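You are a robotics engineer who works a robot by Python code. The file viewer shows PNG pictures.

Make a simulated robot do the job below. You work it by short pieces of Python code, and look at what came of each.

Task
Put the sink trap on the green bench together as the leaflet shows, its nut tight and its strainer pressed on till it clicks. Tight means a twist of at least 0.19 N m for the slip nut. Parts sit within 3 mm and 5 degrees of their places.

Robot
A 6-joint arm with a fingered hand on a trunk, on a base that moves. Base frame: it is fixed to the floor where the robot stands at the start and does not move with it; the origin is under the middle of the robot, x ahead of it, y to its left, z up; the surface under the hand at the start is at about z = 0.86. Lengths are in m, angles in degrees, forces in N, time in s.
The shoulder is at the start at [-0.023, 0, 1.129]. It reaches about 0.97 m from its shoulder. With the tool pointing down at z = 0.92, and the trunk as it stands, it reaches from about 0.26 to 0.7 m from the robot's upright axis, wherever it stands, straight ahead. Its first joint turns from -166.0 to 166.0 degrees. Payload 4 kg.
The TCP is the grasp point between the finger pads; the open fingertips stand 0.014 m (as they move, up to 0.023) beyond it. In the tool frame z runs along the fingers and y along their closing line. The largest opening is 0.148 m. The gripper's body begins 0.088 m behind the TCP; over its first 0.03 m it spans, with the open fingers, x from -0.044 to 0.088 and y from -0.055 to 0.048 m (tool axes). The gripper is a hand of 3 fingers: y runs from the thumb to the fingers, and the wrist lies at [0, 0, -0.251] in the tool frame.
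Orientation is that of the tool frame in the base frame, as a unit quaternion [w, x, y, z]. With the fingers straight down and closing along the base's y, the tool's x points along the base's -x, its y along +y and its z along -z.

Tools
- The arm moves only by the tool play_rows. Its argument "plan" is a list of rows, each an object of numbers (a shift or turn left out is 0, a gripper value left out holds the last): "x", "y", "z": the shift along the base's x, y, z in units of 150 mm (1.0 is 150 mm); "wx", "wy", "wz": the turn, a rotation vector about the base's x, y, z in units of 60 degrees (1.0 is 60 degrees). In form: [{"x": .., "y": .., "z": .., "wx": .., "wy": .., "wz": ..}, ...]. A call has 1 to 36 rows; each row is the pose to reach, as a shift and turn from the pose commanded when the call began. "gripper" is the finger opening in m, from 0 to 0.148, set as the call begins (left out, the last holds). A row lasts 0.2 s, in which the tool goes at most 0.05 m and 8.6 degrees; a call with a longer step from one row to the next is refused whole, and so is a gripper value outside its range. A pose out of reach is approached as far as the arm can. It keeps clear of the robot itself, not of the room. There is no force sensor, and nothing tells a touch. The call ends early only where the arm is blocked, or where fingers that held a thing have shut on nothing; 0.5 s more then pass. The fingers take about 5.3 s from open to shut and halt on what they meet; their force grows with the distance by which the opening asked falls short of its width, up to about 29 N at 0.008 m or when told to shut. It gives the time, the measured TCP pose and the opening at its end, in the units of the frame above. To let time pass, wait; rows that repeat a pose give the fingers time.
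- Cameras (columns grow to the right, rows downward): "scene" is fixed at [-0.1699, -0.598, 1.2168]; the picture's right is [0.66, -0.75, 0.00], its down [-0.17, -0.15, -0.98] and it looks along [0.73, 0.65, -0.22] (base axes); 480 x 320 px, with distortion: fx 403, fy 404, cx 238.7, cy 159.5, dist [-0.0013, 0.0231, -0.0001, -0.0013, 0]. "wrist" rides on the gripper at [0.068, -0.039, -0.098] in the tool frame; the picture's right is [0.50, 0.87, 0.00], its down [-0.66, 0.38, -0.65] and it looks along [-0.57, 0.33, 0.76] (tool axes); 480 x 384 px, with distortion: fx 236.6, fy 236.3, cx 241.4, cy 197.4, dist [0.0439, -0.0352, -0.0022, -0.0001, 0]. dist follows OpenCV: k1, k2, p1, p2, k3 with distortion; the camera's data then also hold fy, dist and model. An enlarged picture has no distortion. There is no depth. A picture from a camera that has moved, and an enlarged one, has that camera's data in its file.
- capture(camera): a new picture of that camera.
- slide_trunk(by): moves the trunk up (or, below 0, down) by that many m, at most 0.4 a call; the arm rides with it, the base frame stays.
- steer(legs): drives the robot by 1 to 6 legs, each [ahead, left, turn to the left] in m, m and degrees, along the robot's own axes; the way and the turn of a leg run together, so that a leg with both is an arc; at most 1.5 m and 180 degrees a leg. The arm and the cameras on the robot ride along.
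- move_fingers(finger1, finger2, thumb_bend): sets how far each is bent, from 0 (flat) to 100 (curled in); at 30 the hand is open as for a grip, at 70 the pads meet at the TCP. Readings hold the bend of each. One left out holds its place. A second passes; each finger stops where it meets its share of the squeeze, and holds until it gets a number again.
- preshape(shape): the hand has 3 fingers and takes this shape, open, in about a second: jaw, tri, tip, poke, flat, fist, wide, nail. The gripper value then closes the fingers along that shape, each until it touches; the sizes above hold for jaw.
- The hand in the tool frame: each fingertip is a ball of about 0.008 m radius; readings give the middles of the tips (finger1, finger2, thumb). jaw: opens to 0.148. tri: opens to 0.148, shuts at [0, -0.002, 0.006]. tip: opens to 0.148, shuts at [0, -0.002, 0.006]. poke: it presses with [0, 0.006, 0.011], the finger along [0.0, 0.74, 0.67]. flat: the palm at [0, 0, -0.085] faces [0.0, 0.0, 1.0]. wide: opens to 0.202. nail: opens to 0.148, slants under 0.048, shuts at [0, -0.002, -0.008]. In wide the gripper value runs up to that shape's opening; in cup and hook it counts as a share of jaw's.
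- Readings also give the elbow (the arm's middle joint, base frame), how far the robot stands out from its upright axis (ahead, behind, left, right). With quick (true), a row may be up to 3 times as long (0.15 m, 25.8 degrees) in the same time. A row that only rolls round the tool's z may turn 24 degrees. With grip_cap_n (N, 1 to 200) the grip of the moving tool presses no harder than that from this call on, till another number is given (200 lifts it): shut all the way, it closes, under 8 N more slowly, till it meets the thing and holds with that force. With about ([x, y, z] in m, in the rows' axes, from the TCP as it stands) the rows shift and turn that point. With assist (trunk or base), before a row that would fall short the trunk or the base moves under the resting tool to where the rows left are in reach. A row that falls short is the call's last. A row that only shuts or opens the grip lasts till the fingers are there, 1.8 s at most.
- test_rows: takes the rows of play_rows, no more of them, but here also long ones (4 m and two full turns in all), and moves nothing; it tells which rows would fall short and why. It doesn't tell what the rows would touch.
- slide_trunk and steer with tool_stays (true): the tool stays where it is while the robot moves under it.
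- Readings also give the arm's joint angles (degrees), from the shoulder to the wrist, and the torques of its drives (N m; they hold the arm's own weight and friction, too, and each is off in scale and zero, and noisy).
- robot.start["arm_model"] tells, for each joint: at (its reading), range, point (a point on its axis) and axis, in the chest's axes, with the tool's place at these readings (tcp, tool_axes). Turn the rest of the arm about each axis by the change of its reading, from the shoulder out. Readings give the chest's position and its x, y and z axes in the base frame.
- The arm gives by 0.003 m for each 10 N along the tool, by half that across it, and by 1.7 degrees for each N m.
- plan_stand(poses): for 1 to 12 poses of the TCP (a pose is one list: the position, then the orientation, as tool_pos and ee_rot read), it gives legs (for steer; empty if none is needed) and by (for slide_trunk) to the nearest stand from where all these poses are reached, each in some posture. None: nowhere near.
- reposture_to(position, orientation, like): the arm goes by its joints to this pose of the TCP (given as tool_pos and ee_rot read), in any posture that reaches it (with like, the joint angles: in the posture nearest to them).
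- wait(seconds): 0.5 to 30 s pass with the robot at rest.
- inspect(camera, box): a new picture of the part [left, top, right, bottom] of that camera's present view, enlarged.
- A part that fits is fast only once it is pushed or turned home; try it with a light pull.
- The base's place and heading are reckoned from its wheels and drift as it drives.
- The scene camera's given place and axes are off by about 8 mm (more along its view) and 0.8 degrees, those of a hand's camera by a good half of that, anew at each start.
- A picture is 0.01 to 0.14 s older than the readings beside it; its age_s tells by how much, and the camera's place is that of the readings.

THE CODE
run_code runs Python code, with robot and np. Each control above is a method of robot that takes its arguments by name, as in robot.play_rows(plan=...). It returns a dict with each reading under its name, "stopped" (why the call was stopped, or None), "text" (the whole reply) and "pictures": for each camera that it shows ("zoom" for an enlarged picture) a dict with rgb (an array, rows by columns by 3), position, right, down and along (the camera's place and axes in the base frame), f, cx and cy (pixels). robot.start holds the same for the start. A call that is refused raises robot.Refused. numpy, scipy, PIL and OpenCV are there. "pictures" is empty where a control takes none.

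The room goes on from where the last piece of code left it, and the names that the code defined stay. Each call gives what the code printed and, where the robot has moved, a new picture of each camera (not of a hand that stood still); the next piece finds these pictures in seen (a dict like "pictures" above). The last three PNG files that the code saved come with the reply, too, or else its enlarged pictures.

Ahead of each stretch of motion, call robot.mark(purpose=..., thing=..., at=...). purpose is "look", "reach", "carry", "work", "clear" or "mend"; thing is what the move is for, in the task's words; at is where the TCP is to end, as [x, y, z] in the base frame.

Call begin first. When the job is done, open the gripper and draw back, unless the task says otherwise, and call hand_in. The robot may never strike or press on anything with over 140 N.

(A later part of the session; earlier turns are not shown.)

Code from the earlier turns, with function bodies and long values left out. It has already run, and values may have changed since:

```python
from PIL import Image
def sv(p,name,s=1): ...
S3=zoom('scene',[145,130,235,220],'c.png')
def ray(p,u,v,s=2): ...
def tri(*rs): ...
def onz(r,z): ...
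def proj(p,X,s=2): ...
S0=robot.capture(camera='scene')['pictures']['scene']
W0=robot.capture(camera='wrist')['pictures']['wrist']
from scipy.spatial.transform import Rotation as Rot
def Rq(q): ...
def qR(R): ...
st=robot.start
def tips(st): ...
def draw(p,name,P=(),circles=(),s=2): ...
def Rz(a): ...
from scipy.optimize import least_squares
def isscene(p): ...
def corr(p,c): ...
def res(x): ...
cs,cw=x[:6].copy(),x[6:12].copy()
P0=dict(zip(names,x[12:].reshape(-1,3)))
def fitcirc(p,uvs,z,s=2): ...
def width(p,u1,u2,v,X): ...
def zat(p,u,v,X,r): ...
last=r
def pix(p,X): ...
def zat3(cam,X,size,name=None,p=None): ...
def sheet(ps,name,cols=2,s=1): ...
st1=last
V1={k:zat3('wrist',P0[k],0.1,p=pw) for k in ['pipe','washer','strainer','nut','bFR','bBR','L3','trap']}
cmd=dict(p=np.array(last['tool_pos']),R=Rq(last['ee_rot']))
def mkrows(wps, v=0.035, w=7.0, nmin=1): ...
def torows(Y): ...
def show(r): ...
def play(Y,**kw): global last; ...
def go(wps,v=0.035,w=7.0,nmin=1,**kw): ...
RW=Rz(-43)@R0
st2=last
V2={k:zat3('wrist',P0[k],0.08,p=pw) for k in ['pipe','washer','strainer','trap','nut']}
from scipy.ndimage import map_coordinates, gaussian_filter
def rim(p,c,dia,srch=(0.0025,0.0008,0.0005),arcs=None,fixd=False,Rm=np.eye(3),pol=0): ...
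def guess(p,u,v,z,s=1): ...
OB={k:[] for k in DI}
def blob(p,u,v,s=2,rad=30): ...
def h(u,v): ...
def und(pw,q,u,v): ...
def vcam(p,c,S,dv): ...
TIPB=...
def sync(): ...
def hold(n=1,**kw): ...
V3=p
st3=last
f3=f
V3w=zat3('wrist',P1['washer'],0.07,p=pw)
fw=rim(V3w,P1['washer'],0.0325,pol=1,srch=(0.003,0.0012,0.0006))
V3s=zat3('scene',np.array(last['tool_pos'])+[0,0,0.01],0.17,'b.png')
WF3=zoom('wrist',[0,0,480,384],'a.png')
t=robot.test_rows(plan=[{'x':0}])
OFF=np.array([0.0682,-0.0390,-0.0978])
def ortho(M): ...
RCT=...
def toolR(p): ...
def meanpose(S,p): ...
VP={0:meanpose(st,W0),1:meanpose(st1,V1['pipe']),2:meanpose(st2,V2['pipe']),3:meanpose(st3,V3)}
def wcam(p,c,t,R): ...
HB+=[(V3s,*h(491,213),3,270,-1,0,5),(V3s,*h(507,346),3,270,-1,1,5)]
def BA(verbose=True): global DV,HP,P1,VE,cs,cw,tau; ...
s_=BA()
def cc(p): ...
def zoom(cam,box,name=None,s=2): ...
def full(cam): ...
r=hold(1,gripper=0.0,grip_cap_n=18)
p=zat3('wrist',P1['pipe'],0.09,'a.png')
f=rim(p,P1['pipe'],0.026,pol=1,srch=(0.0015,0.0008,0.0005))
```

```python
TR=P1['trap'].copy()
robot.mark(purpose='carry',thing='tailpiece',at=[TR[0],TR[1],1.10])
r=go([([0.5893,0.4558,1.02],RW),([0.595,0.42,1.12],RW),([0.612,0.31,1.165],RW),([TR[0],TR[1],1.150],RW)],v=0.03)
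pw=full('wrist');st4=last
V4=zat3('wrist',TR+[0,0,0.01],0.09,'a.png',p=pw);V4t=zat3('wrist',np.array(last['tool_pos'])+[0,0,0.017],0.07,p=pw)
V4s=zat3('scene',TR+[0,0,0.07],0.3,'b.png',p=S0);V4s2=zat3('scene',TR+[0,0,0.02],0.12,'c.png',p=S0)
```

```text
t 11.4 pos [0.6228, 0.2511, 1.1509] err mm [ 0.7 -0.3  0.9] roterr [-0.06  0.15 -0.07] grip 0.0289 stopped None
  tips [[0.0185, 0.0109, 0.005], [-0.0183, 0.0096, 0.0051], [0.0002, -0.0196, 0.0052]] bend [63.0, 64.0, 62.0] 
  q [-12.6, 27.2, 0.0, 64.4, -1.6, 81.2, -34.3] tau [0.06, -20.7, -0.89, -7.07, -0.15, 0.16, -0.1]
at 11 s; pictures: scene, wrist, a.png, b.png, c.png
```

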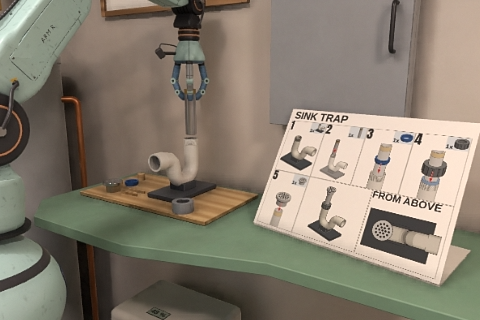

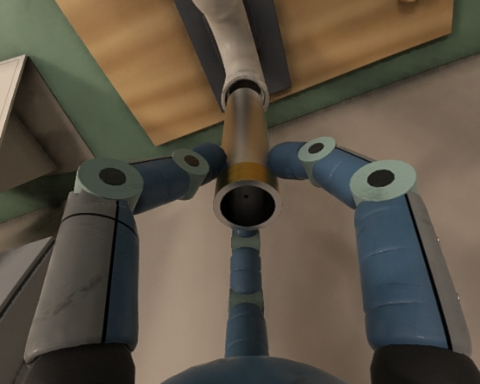

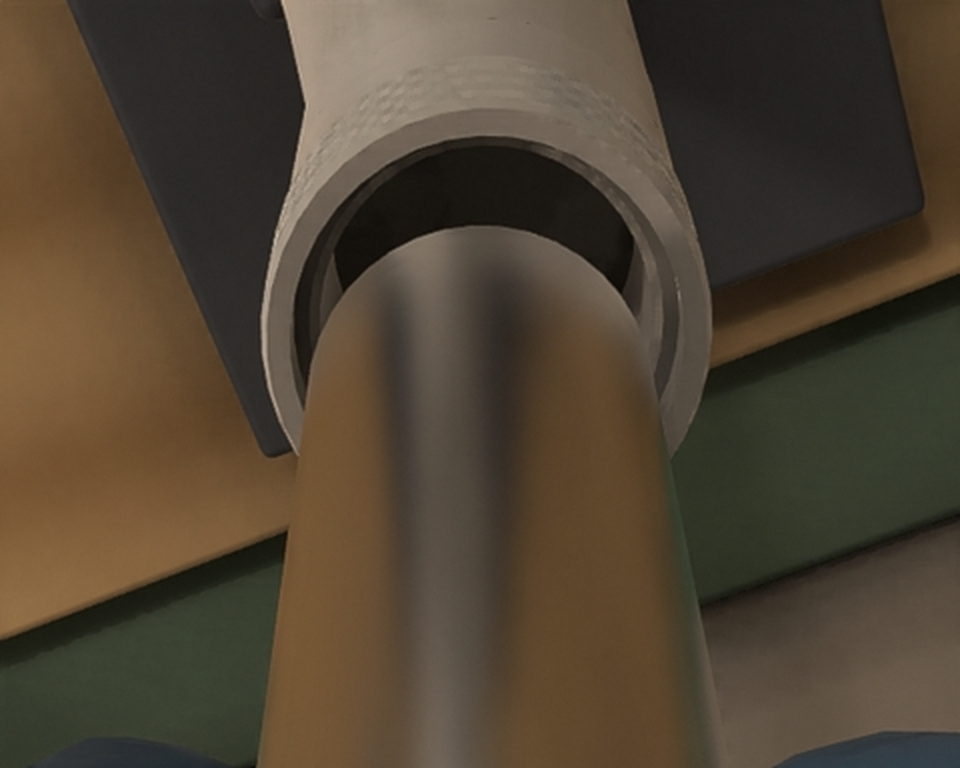

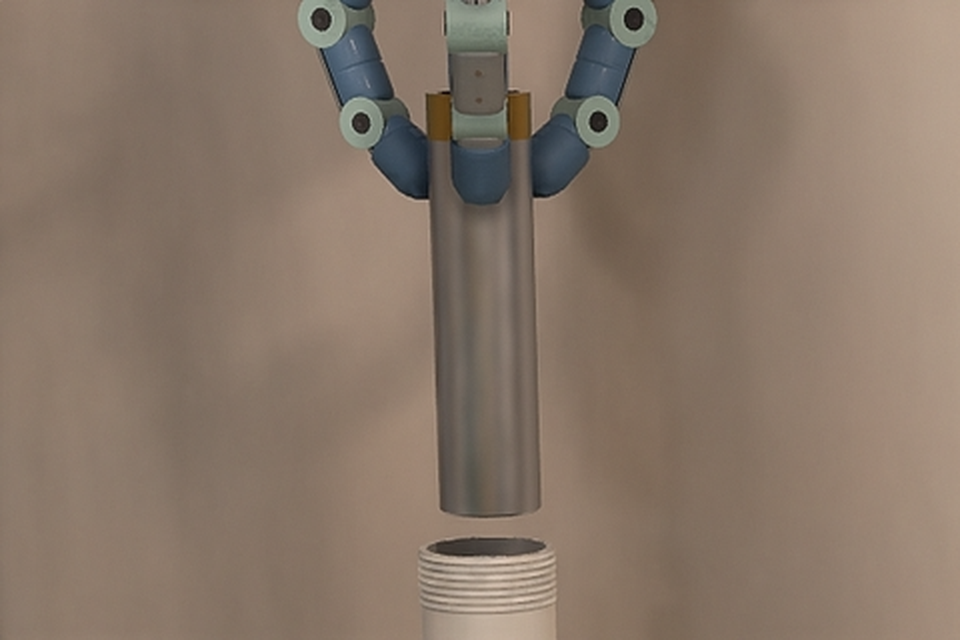

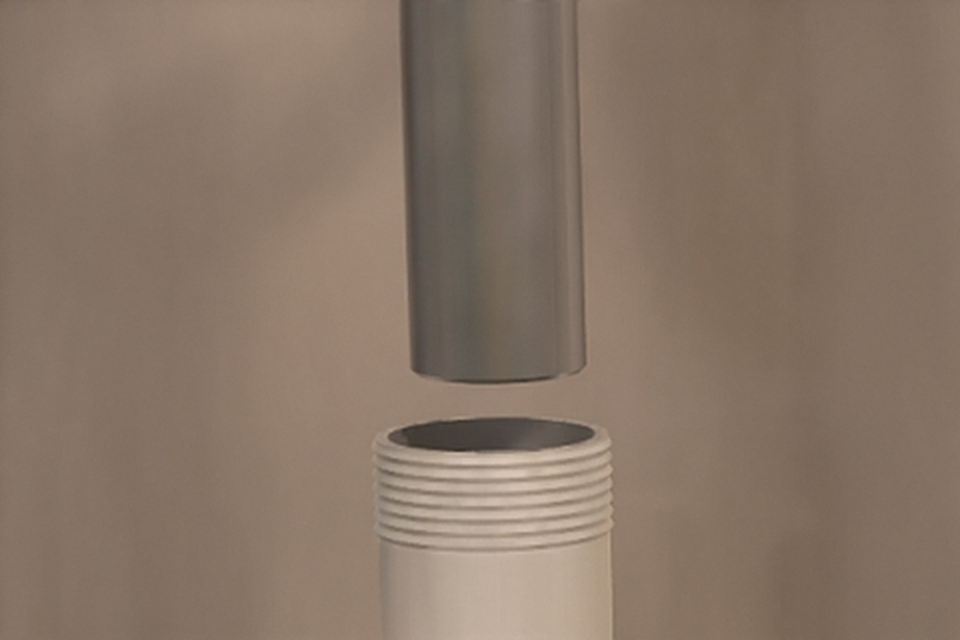

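```python
def sil(p,c,dia,z0,z1,sr=0.003,n=15):
    q=cc(p);im=gaussian_filter(np.asarray(p['rgb']).astype(float),(0.7,0.7,0))
    v=np.array(c)-q['position'];v[2]=0;Dd=np.linalg.norm(v);v/=Dd;nl=np.array([-v[1],v[0],0]);r=dia/2;re=r/np.sqrt(1-(r/Dd)**2)
    out=[];t=np.linspace(-sr,sr,121)
    for z in np.linspace(z0,z1,n):
        e=[]
        for sg in (1,-1):
            X=np.array([c[0],c[1],z])+np.outer(sg*re+t,nl);uv=proj(q,X,1)
            I=np.stack([map_coordinates(im[...,k],[uv[:,1],uv[:,0]],order=1) for k in range(3)],1)
            I=gaussian_filter(I,(0.6/np.linalg.norm(uv[1]-uv[0]),0),mode='nearest')
            e.append(t[np.linalg.norm(np.gradient(I,axis=0),axis=1).argmax()])
        out.append([z,(e[0]+e[1])/2,(2*re+e[0]-e[1])*r/re])
    out=np.array(out);w=np.median(out[:,2]);ok=abs(out[:,2]-w)<0.0004
    k=np.polyfit(out[ok,0],out[ok,1],1)
    return dict(n=nl[:2],off=np.median(out[ok,1]),off0=np.polyval(k,z0),off1=np.polyval(k,z1),tilt=np.degrees(k[0]),d=w,ok=ok.mean())
def pr(n,f): print(n,{k:(np.round(v,5)) for k,v in f.items() if k not in('im','uv')})
ft=rim(V4,TR,0.0375,arcs=[(60,275)],pol=1,srch=(0.002,0.001,0.0005));pr('trap',ft)
zb=zat(V4s2,498,373,TR,0);print('z of chamfer top',zb)
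fb=rim(V4,[TR[0],TR[1],zb],0.0319,arcs=[(95,240)],fixd=True,srch=(0.002,0.001,0.0005));pr('pipe bottom',fb)
ftop=rim(V4t,[TR[0],TR[1],zb+0.1285],0.0257,pol=1);pr('pipe top',ftop)
pr('scene trap',sil(V4s2,TR,0.042,0.992,1.005));pr('scene pipe',sil(V4s2,TR,0.0319,1.04,1.10));pr('scene pipe',sil(V4s,TR,0.0319,1.04,1.13))
pr('wrist pipe',sil(V4,TR,0.0319,1.055,1.08))
sheet([ft['im'],fb['im'],ftop['im']],'a.png',cols=3)
```

```text
trap {'c': array([0.6222, 0.2518, 1.0264]), 'd': np.float64(0.03779), 'inl': np.float64(0.84286), 'n': np.int64(70)}
z of chamfer top 1.0375806952716113
pipe bottom {'c': array([0.6235, 0.2508, 1.0376]), 'd': np.float64(0.0319), 'inl': np.float64(0.97959), 'n': np.int64(49)}
pipe top {'c': array([0.6246, 0.2509, 1.1661]), 'd': np.float64(0.02654), 'inl': np.float64(1.0), 'n': np.int64(120)}
scene trap {'n': array([-0.7366,  0.6764]), 'off': np.float64(-0.0008), 'off0': np.float64(-0.00079), 'off1': np.float64(-0.00081), 'tilt': np.float64(-0.10467), 'd': np.float64(0.0405), 'ok': np.float64(1.0)}
scene pipe {'n': array([-0.7366,  0.6764]), 'off': np.float64(-0.0014), 'off0': np.float64(-0.00151), 'off1': np.float64(-0.00127), 'tilt': np.float64(0.23276), 'd': np.float64(0.0317), 'ok': np.float64(1.0)}
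scene pipe {'n': array([-0.7366,  0.6764]), 'off': np.float64(-0.00128), 'off0': np.float64(-0.00149), 'off1': np.float64(-0.00106), 'tilt': np.float64(0.27375), 'd': np.float64(0.03175), 'ok': np.float64(1.0)}
wrist pipe {'n': array([0.1905, 0.9817]), 'off': np.float64(-0.0002), 'off0': np.float64(-0.00016), 'off1': np.float64(-0.00021), 'tilt': np.float64(-0.10827), 'd': np.float64(0.03161), 'ok': np.float64(0.8)}
at 11 s; pictures: a.png
```

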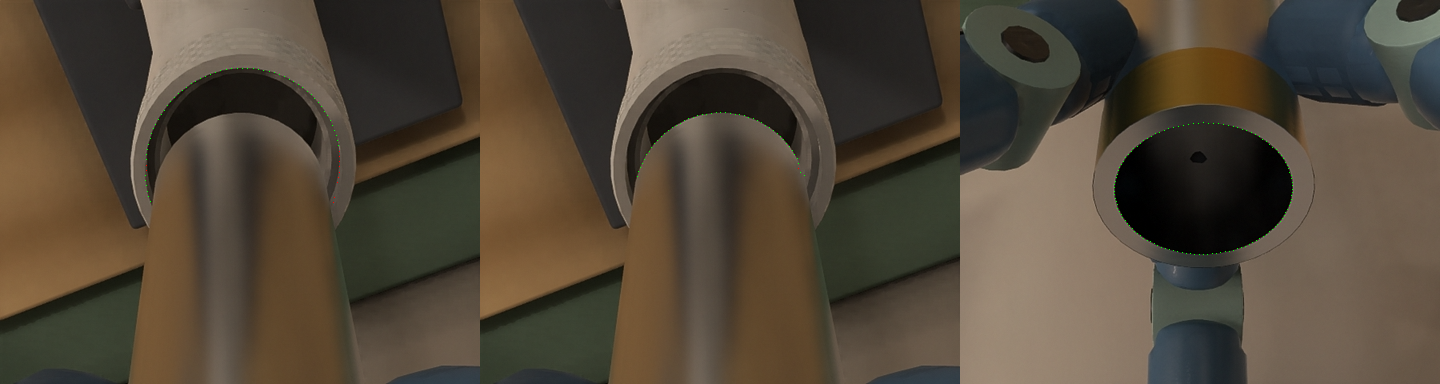

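```python
XY=cmd['p'][:2]+[-0.0012,0.0010]
robot.mark(purpose='carry',thing='tailpiece',at=[XY[0],XY[1],1.10])
r=go([([*XY,1.144],RW),([*XY,1.112],RW)],v=0.006)
def look_pipe():
    pw=full('wrist')
    a=zat3('wrist',TR+[0,0,0.01],0.09,p=pw);b=zat3('wrist',np.array(last['tool_pos'])+[0,0,0.017],0.07,p=pw)
    c=zat3('scene',TR+[0,0,0.05],0.22,'b.png',p=S0)
    f=rim(b,b['pose'][0]+[0,0,0.0185],0.0257,pol=1);print('top in hand',f['c']-b['pose'][0],f['d'],'tcp',b['pose'][0])
    g=rim(a,TR,0.0375,arcs=[(70,265)],pol=1,srch=(0.002,0.001,0.0005));pr('trap',g)
    sheet([g['im'],f['im']],'a.png');return c
f=rim(V4t,V4t['pose'][0]+[0,0,0.0185],0.0257,pol=1);print('before',f['c']-V4t['pose'][0],f['d'],V4t['pose'][0])
c=look_pipe()
```

```text
t 13.3 pos [0.6208, 0.2523, 1.1142] err mm [-0.1 -0.1  2.2] roterr [-0.11  0.04 -0.07] grip 0.0288 stopped None
  tips [[0.0188, 0.01, 0.0047], [-0.0174, 0.0108, 0.0052], [-0.0008, -0.0203, 0.0048]] bend [63.0, 64.0, 62.0] 
  q [-12.8, 27.5, 0.0, 70.2, -1.8, 75.2, -33.8] tau [-0.55, -21.36, -0.83, -6.89, -0.01, 0.19, -0.05]
before [-0.0005  0.0006  0.0185] 0.025664016003134026 [0.6226 0.2508 1.1503]
top in hand [-0.0015  0.001   0.0185] 0.025842416593130378 tcp [0.6206 0.2522 1.1135]
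trap {'c': array([0.6229, 0.2506, 1.0264]), 'd': np.float64(0.03786), 'inl': np.float64(0.93846), 'n': np.int64(65)}
at 13 s; pictures: scene, wrist, b.png, a.png
```

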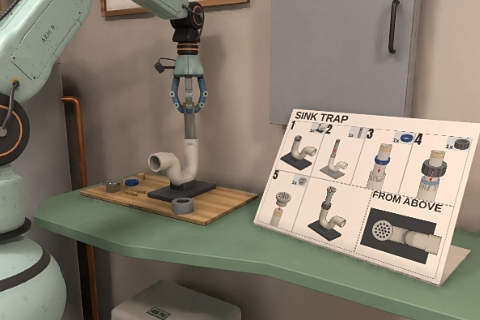

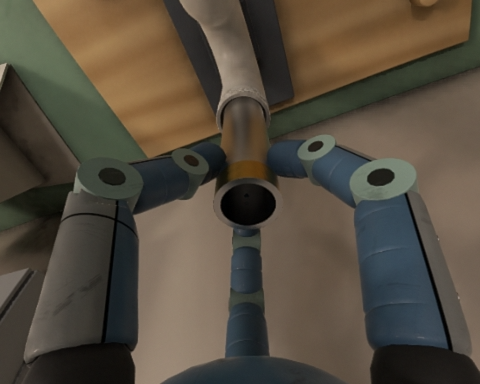

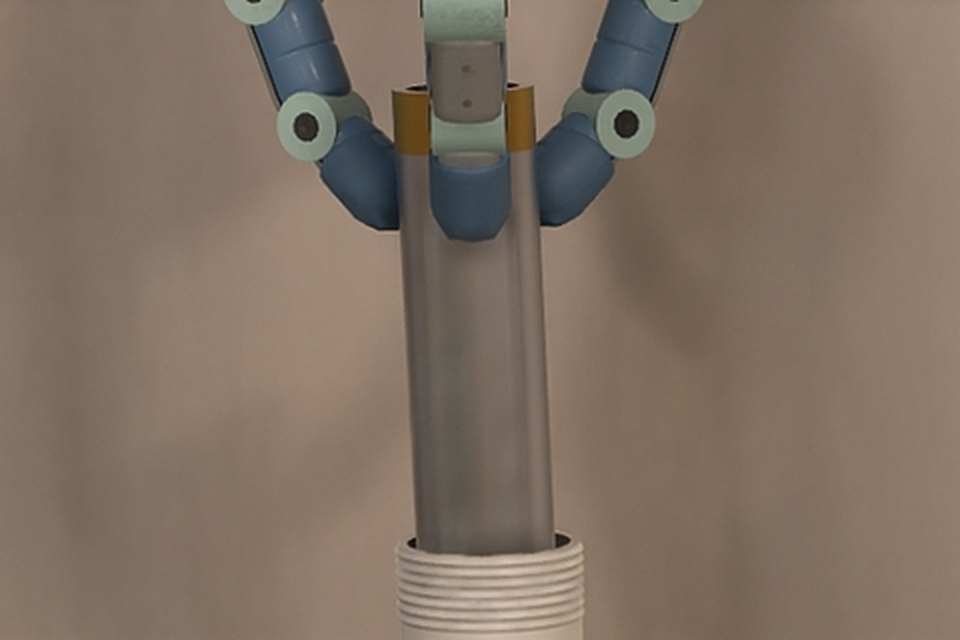

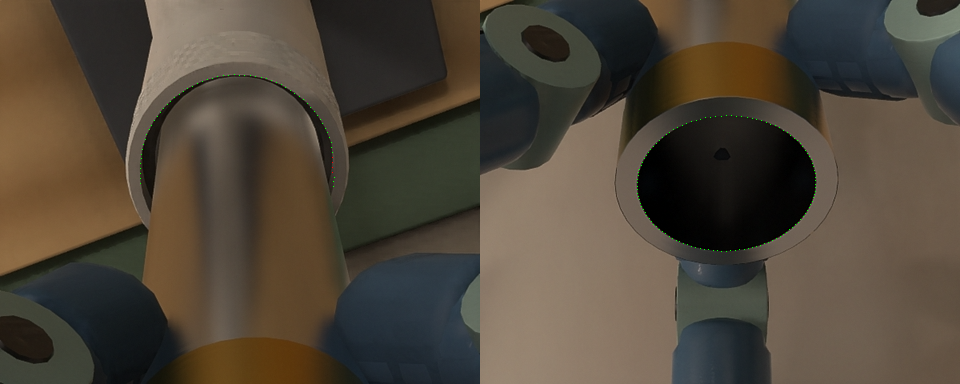

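```python
c2=zat3('scene',TR+[0,0,0.02],0.12,'c.png',p=S0)
pr('scene trap',sil(c2,TR,0.0405,0.992,1.005));pr('thread',sil(c2,TR,0.043,1.010,1.024));pr('thread before',sil(V4s2,TR,0.043,1.010,1.024));pr('scene pipe',sil(c,TR,0.0319,1.035,1.095,sr=0.005))
a=zat3('wrist',TR+[0,0,0.03],0.09,'a.png');pr('wrist pipe',sil(a,TR,0.0319,1.05,1.08))
S3b=zoom('scene',[145,130,235,220]);d=np.abs(S3b['rgb'].astype(int)-S3['rgb'].astype(int)).sum(2);Image.fromarray(np.clip(d*2,0,255).astype('uint8')).resize((960,640)).save('b.png')
def hubmid(p,L,z):
    P=[ray(cc(p),*blob(p,u,v,rad=14),1) for u,v in L];o=P[0][0];d=P[0][1]+P[1][1];v=TR-o;v[2]=0;t=(np.linalg.norm(v)+0.014)/np.linalg.norm(d[:2]);X=o+t*d;return (X-TR)[:2]@np.array([-0.7366,0.6764]),X[2]
print(hubmid(V4s,[(361,123),(598,122)],0),hubmid(c,[(306,125),(626,123)],0))
```

```text
scene trap {'n': array([-0.7366,  0.6764]), 'off': np.float64(-0.00091), 'off0': np.float64(-0.00086), 'off1': np.float64(-0.00095), 'tilt': np.float64(-0.42694), 'd': np.float64(0.04025), 'ok': np.float64(0.53333)}
thread {'n': array([-0.7366,  0.6764]), 'off': np.float64(-0.00058), 'off0': np.float64(-0.00049), 'off1': np.float64(-0.0006), 'tilt': np.float64(-0.4579), 'd': np.float64(0.04155), 'ok': np.float64(0.26667)}
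thread before {'n': array([-0.7366,  0.6764]), 'off': np.float64(-0.00035), 'off0': np.float64(-0.00036), 'off1': np.float64(-0.00036), 'tilt': np.float64(0.00658), 'd': np.float64(0.0421), 'ok': np.float64(0.4)}
scene pipe {'n': array([-0.7366,  0.6764]), 'off': np.float64(0.00167), 'off0': np.float64(0.001), 'off1': np.float64(0.00243), 'tilt': np.float64(1.36475), 'd': np.float64(0.03173), 'ok': np.float64(1.0)}
wrist pipe {'n': array([0.2025, 0.9793]), 'off': np.float64(0.00038), 'off0': np.float64(0.00021), 'off1': np.float64(0.00066), 'tilt': np.float64(0.86899), 'd': np.float64(0.03249), 'ok': np.float64(0.6)}
(np.float64(-0.0012835103154702446), np.float64(1.1581497969086925)) (np.float64(0.0027460761916447006), np.float64(1.1211335534406566))
at 13 s; pictures: c.png, a.png, b.png
```

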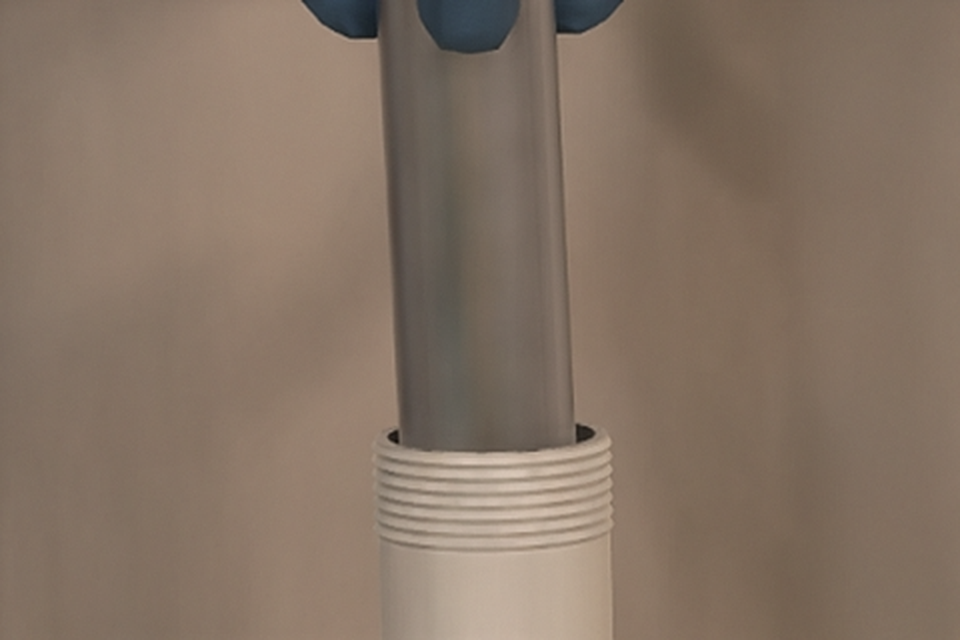

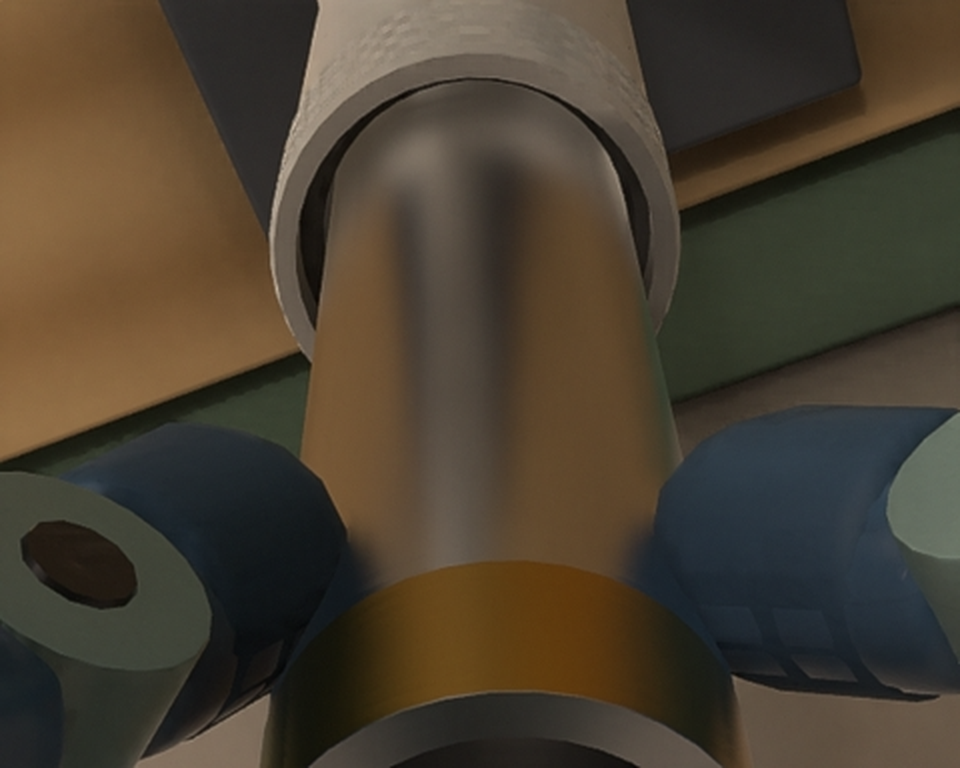

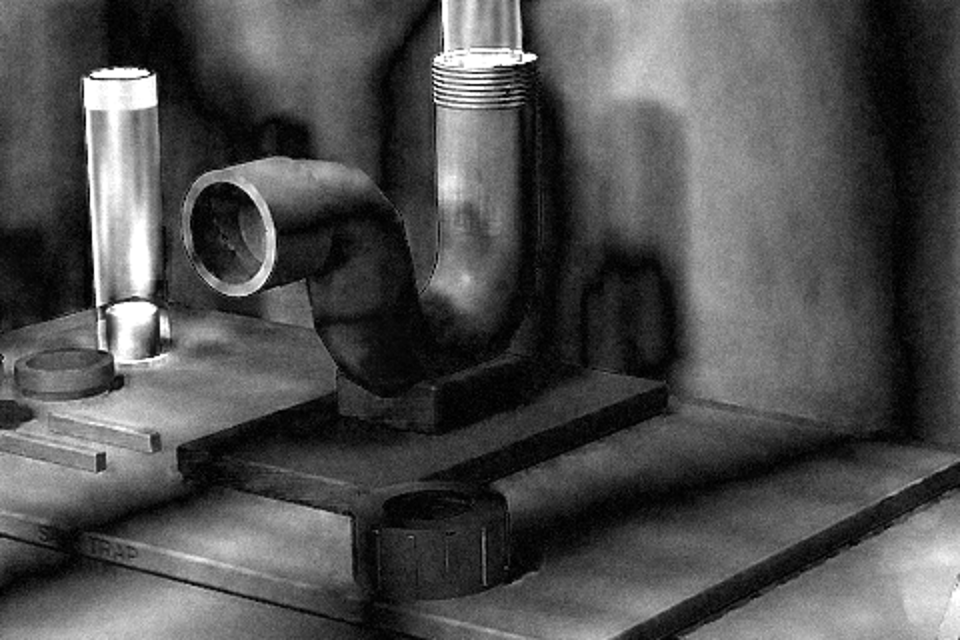

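```python
XY=cmd['p'][:2]+[0.0017,-0.0012]
robot.mark(purpose='work',thing='tailpiece',at=[XY[0],XY[1],1.10])
r=go([([*XY,1.109],RW),([*XY,1.100],RW)],v=0.004)
c=look_pipe();pr('scene pipe',sil(c,TR,0.0319,1.035,1.082,sr=0.005))
```

```text
t 14.4 pos [0.6221, 0.2498, 1.1027] err mm [-0.5 -1.4  2.7] roterr [-0.11  0.04 -0.07] grip 0.0291 stopped None
  tips [[0.0175, 0.0107, 0.0048], [-0.0174, 0.0101, 0.0044], [-0.0008, -0.0203, 0.0048]] bend [63.0, 64.0, 62.0] 
  q [-12.5, 27.9, 0.0, 71.2, -1.7, 73.7, -34.1] tau [0.39, -18.86, -0.71, -4.9, -0.11, 0.17, -0.1]
top in hand [-0.0006  0.0001  0.0185] 0.02587132795836204 tcp [0.6214 0.2501 1.1024]
trap {'c': array([0.6221, 0.2512, 1.0264]), 'd': np.float64(0.0376), 'inl': np.float64(0.95385), 'n': np.int64(65)}
scene pipe {'n': array([-0.7366,  0.6764]), 'off': np.float64(8e-05), 'off0': np.float64(1e-05), 'off1': np.float64(0.00017), 'tilt': np.float64(0.19556), 'd': np.float64(0.03173), 'ok': np.float64(1.0)}
at 14 s; pictures: scene, wrist, b.png, a.png
```

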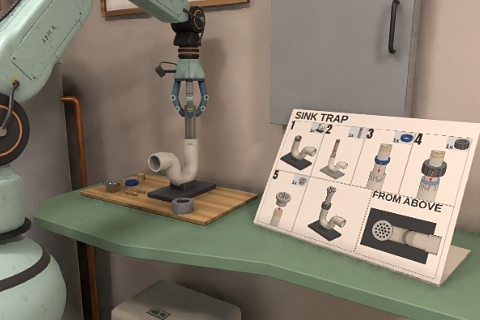

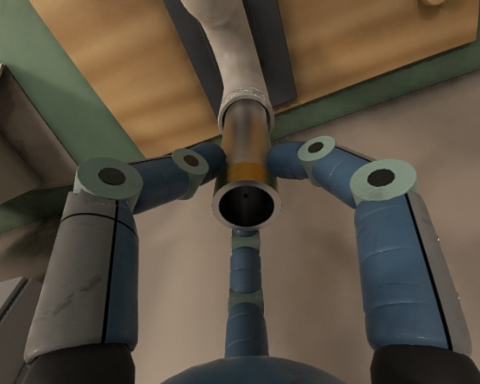

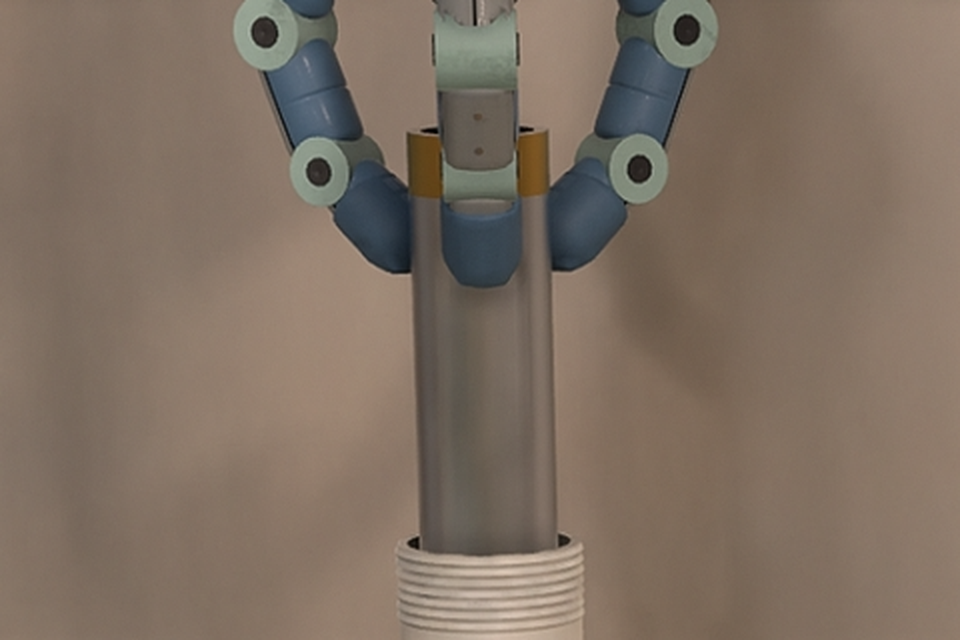

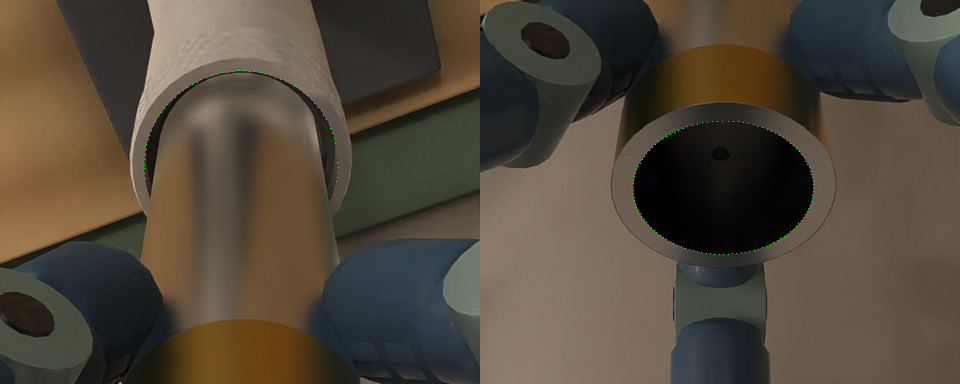

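```python
def vedge(p,c,r,z0,z1,lat=0.0,half=0.002):
    # height of the strongest horizontal edge on the near side of a cylinder
    q=cc(p);im=gaussian_filter(np.asarray(p['rgb']).astype(float),(0.7,0.7,0))
    v=np.array(c)-q['position'];v[2]=0;v/=np.linalg.norm(v);nl=np.array([-v[1],v[0],0]);z=np.arange(z0,z1,0.00005);G=0
    for l in lat+np.linspace(-half,half,7):
        b=np.array([c[0],c[1],0])+l*nl-np.sqrt(r*r-l*l)*v;uv=proj(q,b+np.outer(z,[0,0,1]),1)
        G=G+np.stack([map_coordinates(im[...,k],[uv[:,1],uv[:,0]],order=1) for k in range(3)],1)
    G=gaussian_filter(G,(5,0),mode='nearest');return z[np.linalg.norm(np.gradient(G,axis=0),axis=1).argmax()]
print('band',vedge(c,TR,0.016,1.10,1.113,lat=0.012))
r=go([([*XY,1.0965],RW)],v=0.002)
c=look_pipe();pr('scene pipe',sil(c,TR,0.0319,1.035,1.080,sr=0.005));print('band',vedge(c,TR,0.016,1.098,1.113,lat=0.012))
```

```text
band 1.107050000000015
t 15.5 pos [0.6228, 0.2513, 1.102] err mm [0.2 0.1 5.5] roterr [-0.11  0.04 -0.07] grip 0.0296 stopped None
  tips [[0.0175, 0.0107, 0.0048], [-0.0174, 0.0101, 0.0044], [-0.0008, -0.0203, 0.0048]] bend [64.0, 64.0, 62.0] 
  q [-12.6, 28.0, 0.0, 71.1, -1.8, 73.6, -34.0] tau [0.23, -15.44, -0.8, -3.76, 0.03, 0.35, -0.09]
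top in hand [0.0003 0.0001 0.0185] 0.025962059934739396 tcp [0.6218 0.2509 1.1014]
trap {'c': array([0.6214, 0.2514, 1.0264]), 'd': np.float64(0.03757), 'inl': np.float64(0.93846), 'n': np.int64(65)}
scene pipe {'n': array([-0.7366,  0.6764]), 'off': np.float64(4e-05), 'off0': np.float64(-0.0), 'off1': np.float64(0.0001), 'tilt': np.float64(0.12467), 'd': np.float64(0.03165), 'ok': np.float64(1.0)}
band 1.107000000000019
at 15 s; pictures: scene, wrist, b.png, a.png
```

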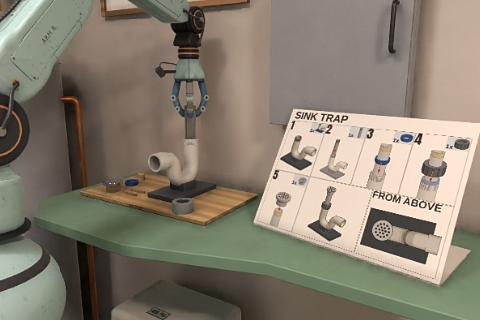

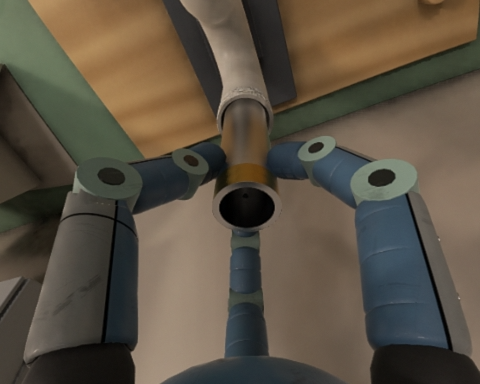

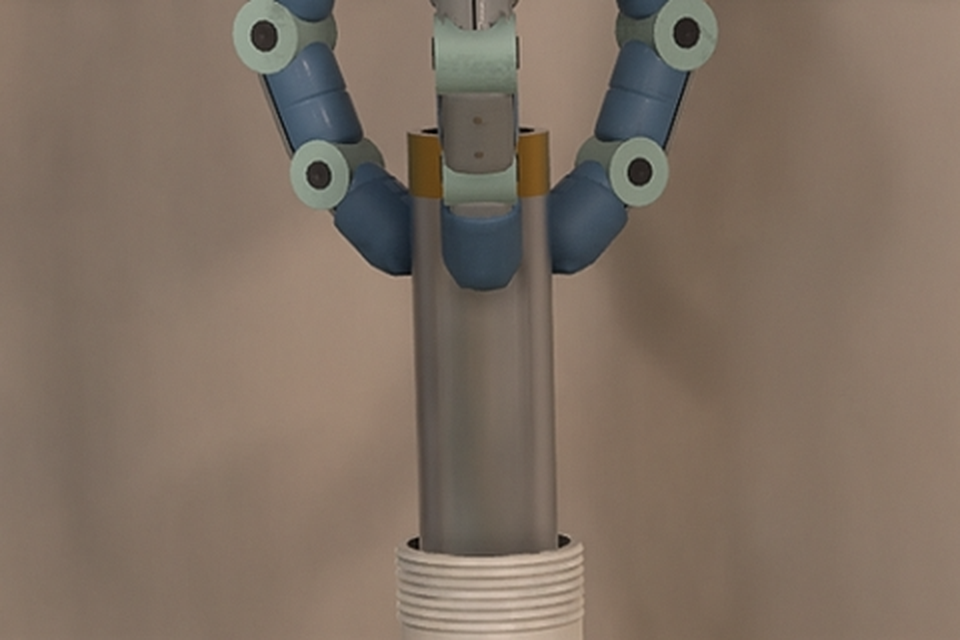

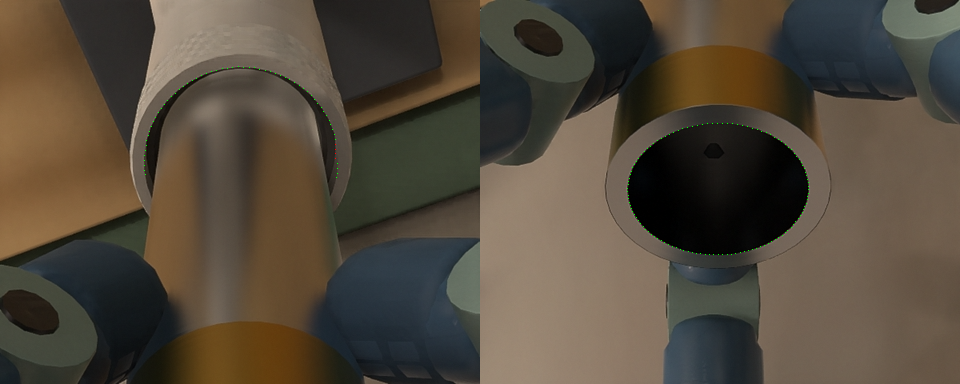

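```python
WA=P1['washer'].copy()
robot.mark(purpose='clear',thing='tailpiece',at=[XY[0],XY[1],1.155])
r=go([([*XY,1.101],RW)],nmin=3,gripper=0.056)
robot.mark(purpose='reach',thing='washer',at=[WA[0],WA[1],0.887])
r=go([([*XY,1.145],RW),([0.605,0.29,1.16],RW),([0.555,0.395,1.06],RW),([WA[0],WA[1],0.96],RW),([WA[0],WA[1],0.912],RW)],v=0.033)
def loc(X,d_,size=0.07,pol=1,name='a.png',**kw):
    p=zat3('wrist',X,size);f=rim(p,X,d_,pol=pol,srch=(0.003,0.0012,0.0006),**kw);f['im'].resize((960,768)).save(name)
    print('centre',f['c'],'d',round(f['d']*1000,2),'inl',round(f['inl'],2),'tcp',p['pose'][0],'rel mm',np.round((f['c']-p['pose'][0])*1000,2));return f,p
f,p=loc(WA,0.0325)
zat3('scene',WA+[0,0,0.02],0.17,'b.png',p=S0);c=zat3('scene',TR+[0,0,0.05],0.22,'c.png',p=S0)
pr('scene pipe',sil(c,TR,0.0319,1.035,1.115,sr=0.005));print('band',vedge(c,TR,0.016,1.098,1.113))
```

```text
t 16.5 pos [0.6229, 0.2512, 1.1018] err mm [ 0.3 -0.   0.8] roterr [-0.06  0.15 -0.07] grip 0.0571 stopped None
  tips [[0.031, 0.0178, 0.0046], [-0.0308, 0.0174, 0.0045], [0.0002, -0.0364, 0.0061]] bend [55.0, 55.0, 55.0] 
  q [-12.5, 28.1, 0.0, 71.0, -1.7, 73.9, -34.1] tau [0.08, -20.7, -0.82, -6.91, -0.05, 0.07, -0.05]
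t 20.1 pos [0.5327, 0.4283, 0.9122] err mm [-0.9 -1.5  0.2] roterr [-0.17  0.19  0.04] grip 0.0576 stopped None
  tips [[0.031, 0.0178, 0.0046], [-0.0311, 0.0179, 0.0056], [0.0002, -0.0364, 0.0061]] bend [55.0, 55.0, 55.0] 
  q [-32.1, 38.7, 0.0, 87.4, -5.3, 47.9, -11.6] tau [-0.86, -21.66, -0.92, -5.71, -0.02, 0.16, -0.12]
centre [0.5341 0.429  0.8845] d 32.6 inl 0.98 tcp [0.5329 0.4293 0.9122] rel mm [  1.2   -0.29 -27.7 ]
scene pipe {'n': array([-0.7366,  0.6764]), 'off': np.float64(0.0), 'off0': np.float64(1e-05), 'off1': np.float64(4e-05), 'tilt': np.float64(0.01641), 'd': np.float64(0.03173), 'ok': np.float64(1.0)}
band 1.1072500000000196
at 20 s; pictures: scene, wrist, a.png, b.png, c.png
```

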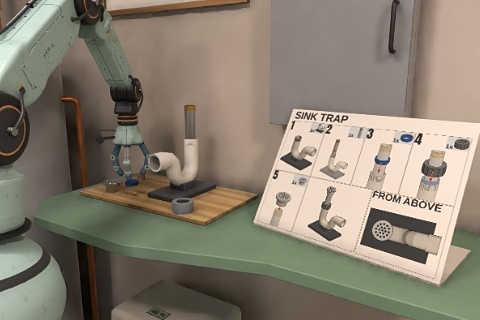

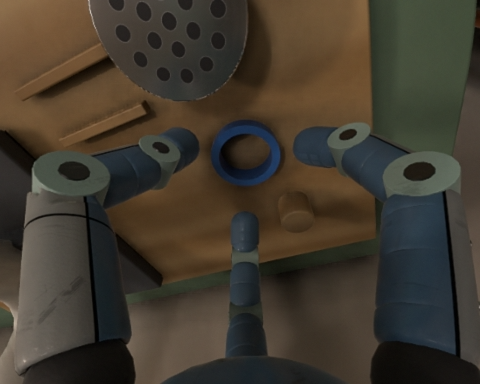

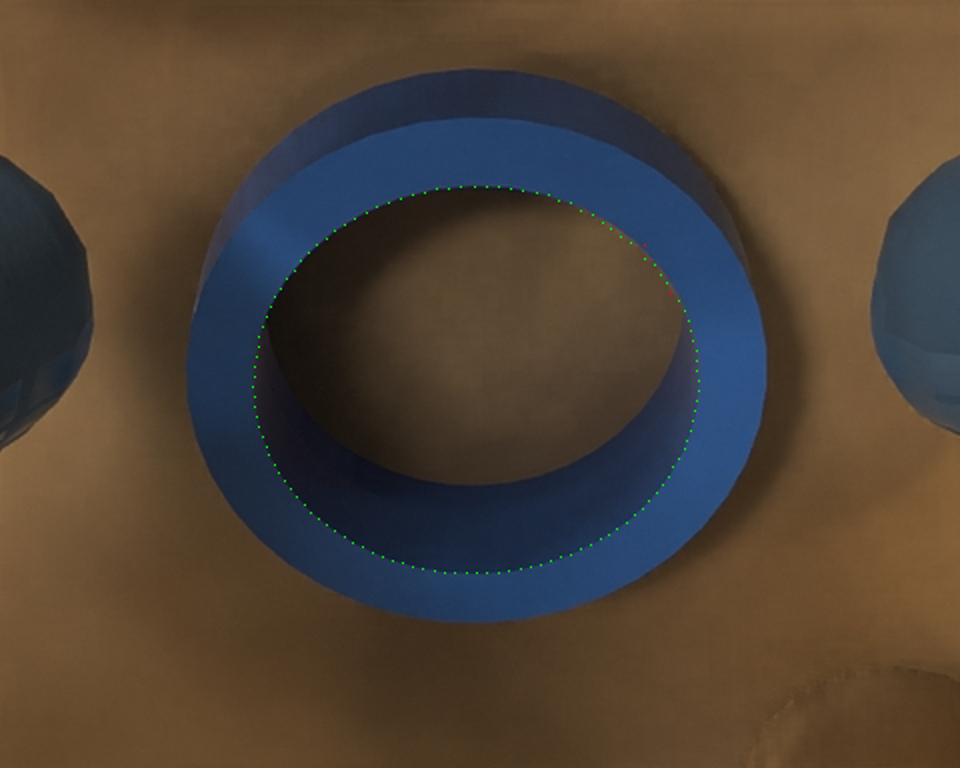

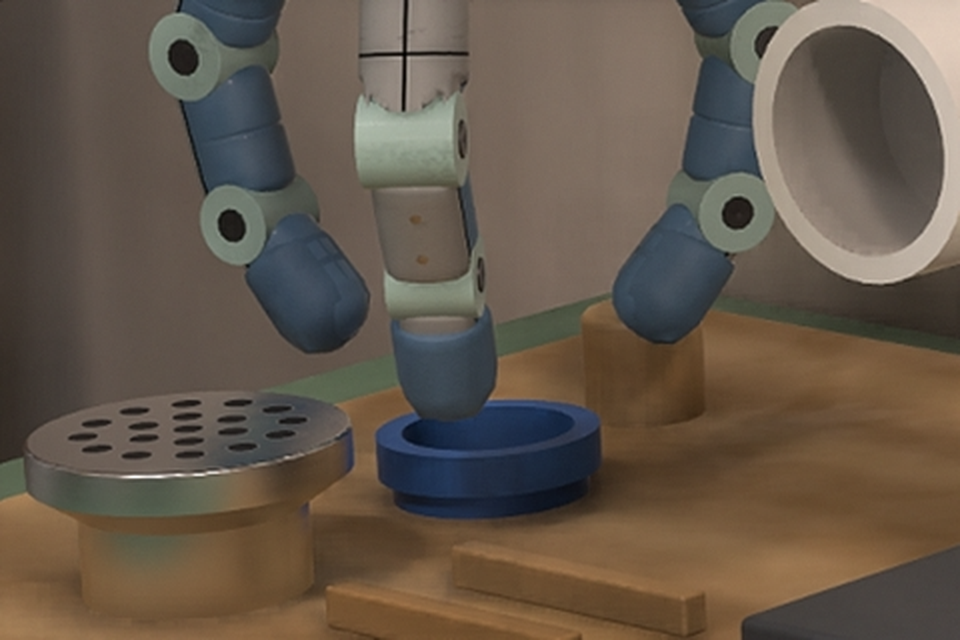

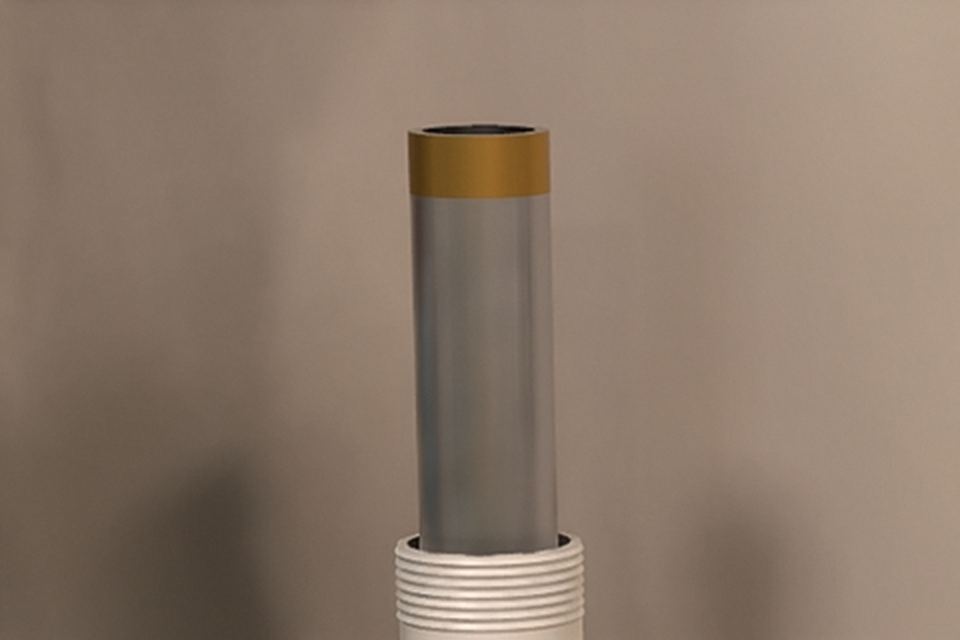

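```python
XY=cmd['p'][:2]+[0.0008,-0.0002]
r=go([([*XY,0.900],RW),([*XY,0.8862],RW)],v=0.01,gripper=0.052)
f,p=loc(WA,0.0325)
zat3('scene',WA+[0,0,0.02],0.12,'b.png',p=S0);
```

```text
t 21.1 pos [0.5339, 0.4296, 0.8876] err mm [-0.5  0.   1.4] roterr [-0.17  0.19  0.04] grip 0.051 stopped None
  tips [[0.0289, 0.0158, 0.0061], [-0.0293, 0.0166, 0.0063], [0.0, -0.0345, 0.0058]] bend [56.0, 56.0, 56.0] 
  q [-31.7, 41.2, 0.0, 87.4, -5.4, 45.5, -11.7] tau [-0.45, -22.64, -1.06, -5.13, -0.04, -0.01, -0.09]
centre [0.5329 0.4299 0.8845] d 32.66 inl 1.0 tcp [0.5331 0.4293 0.8875] rel mm [-0.22  0.56 -3.02]
at 21 s; pictures: scene, wrist, a.png, b.png
```

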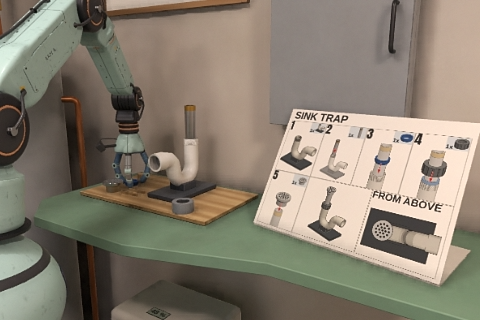

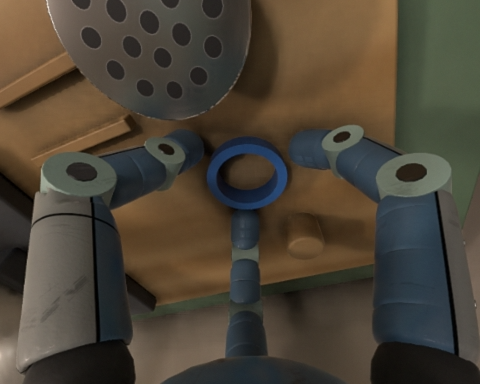

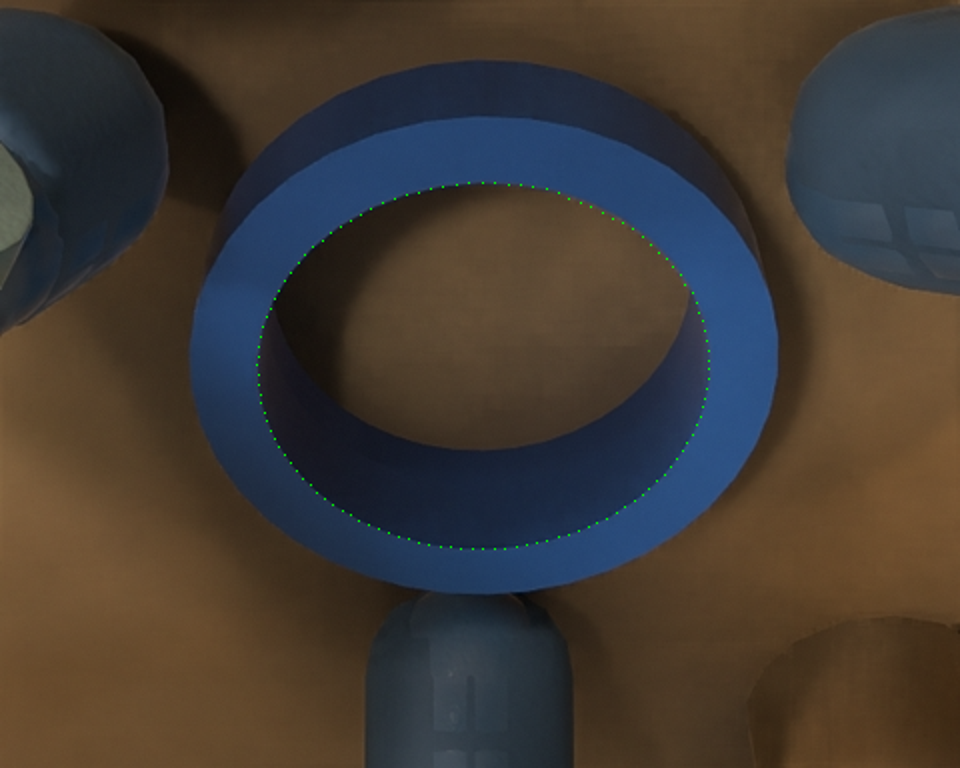

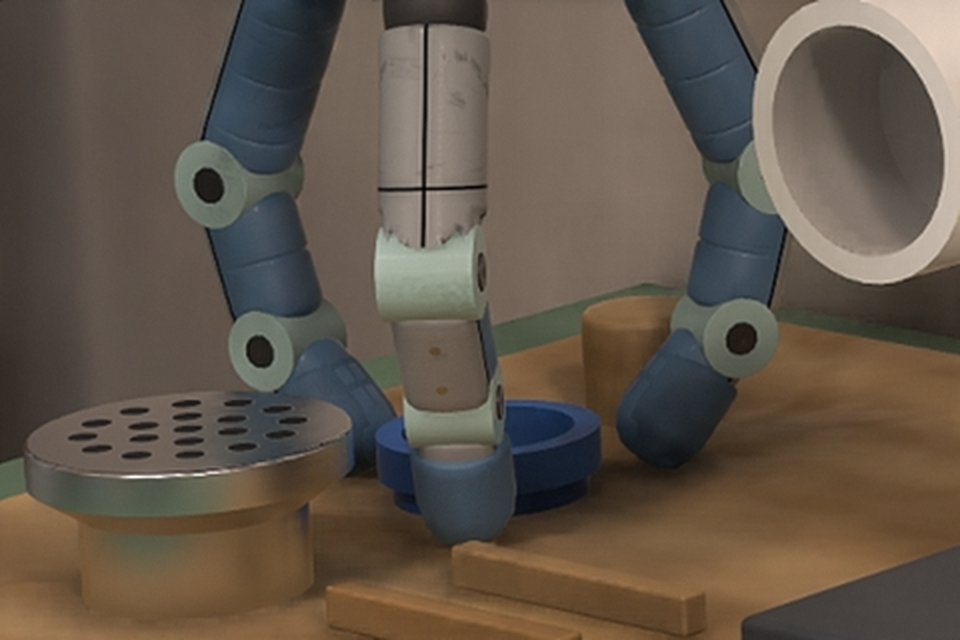

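```python
r=hold(1,gripper=0.0,grip_cap_n=8)
f,p=loc(WA,0.0325)
zat3('scene',WA+[0,0,0.02],0.12,'b.png',p=S0);
```

```text
t 22.3 pos [0.5341, 0.4295, 0.8876] err mm [-0.3 -0.1  1.4] roterr [-0.11  0.04  0.08] grip 0.038 stopped None
  tips [[0.0227, 0.0137, 0.0061], [-0.0241, 0.0128, 0.0059], [0.0002, -0.025, 0.0059]] bend [60.0, 60.0, 60.0] 
  q [-31.7, 41.1, 0.0, 87.4, -5.5, 45.4, -11.7] tau [-0.96, -21.82, -0.86, -5.56, -0.13, 0.1, -0.01]
centre [0.5347 0.4299 0.8845] d 32.77 inl 1.0 tcp [0.5334 0.4293 0.8875] rel mm [ 1.33  0.59 -3.07]
at 22 s; pictures: scene, wrist, a.png, b.png
```

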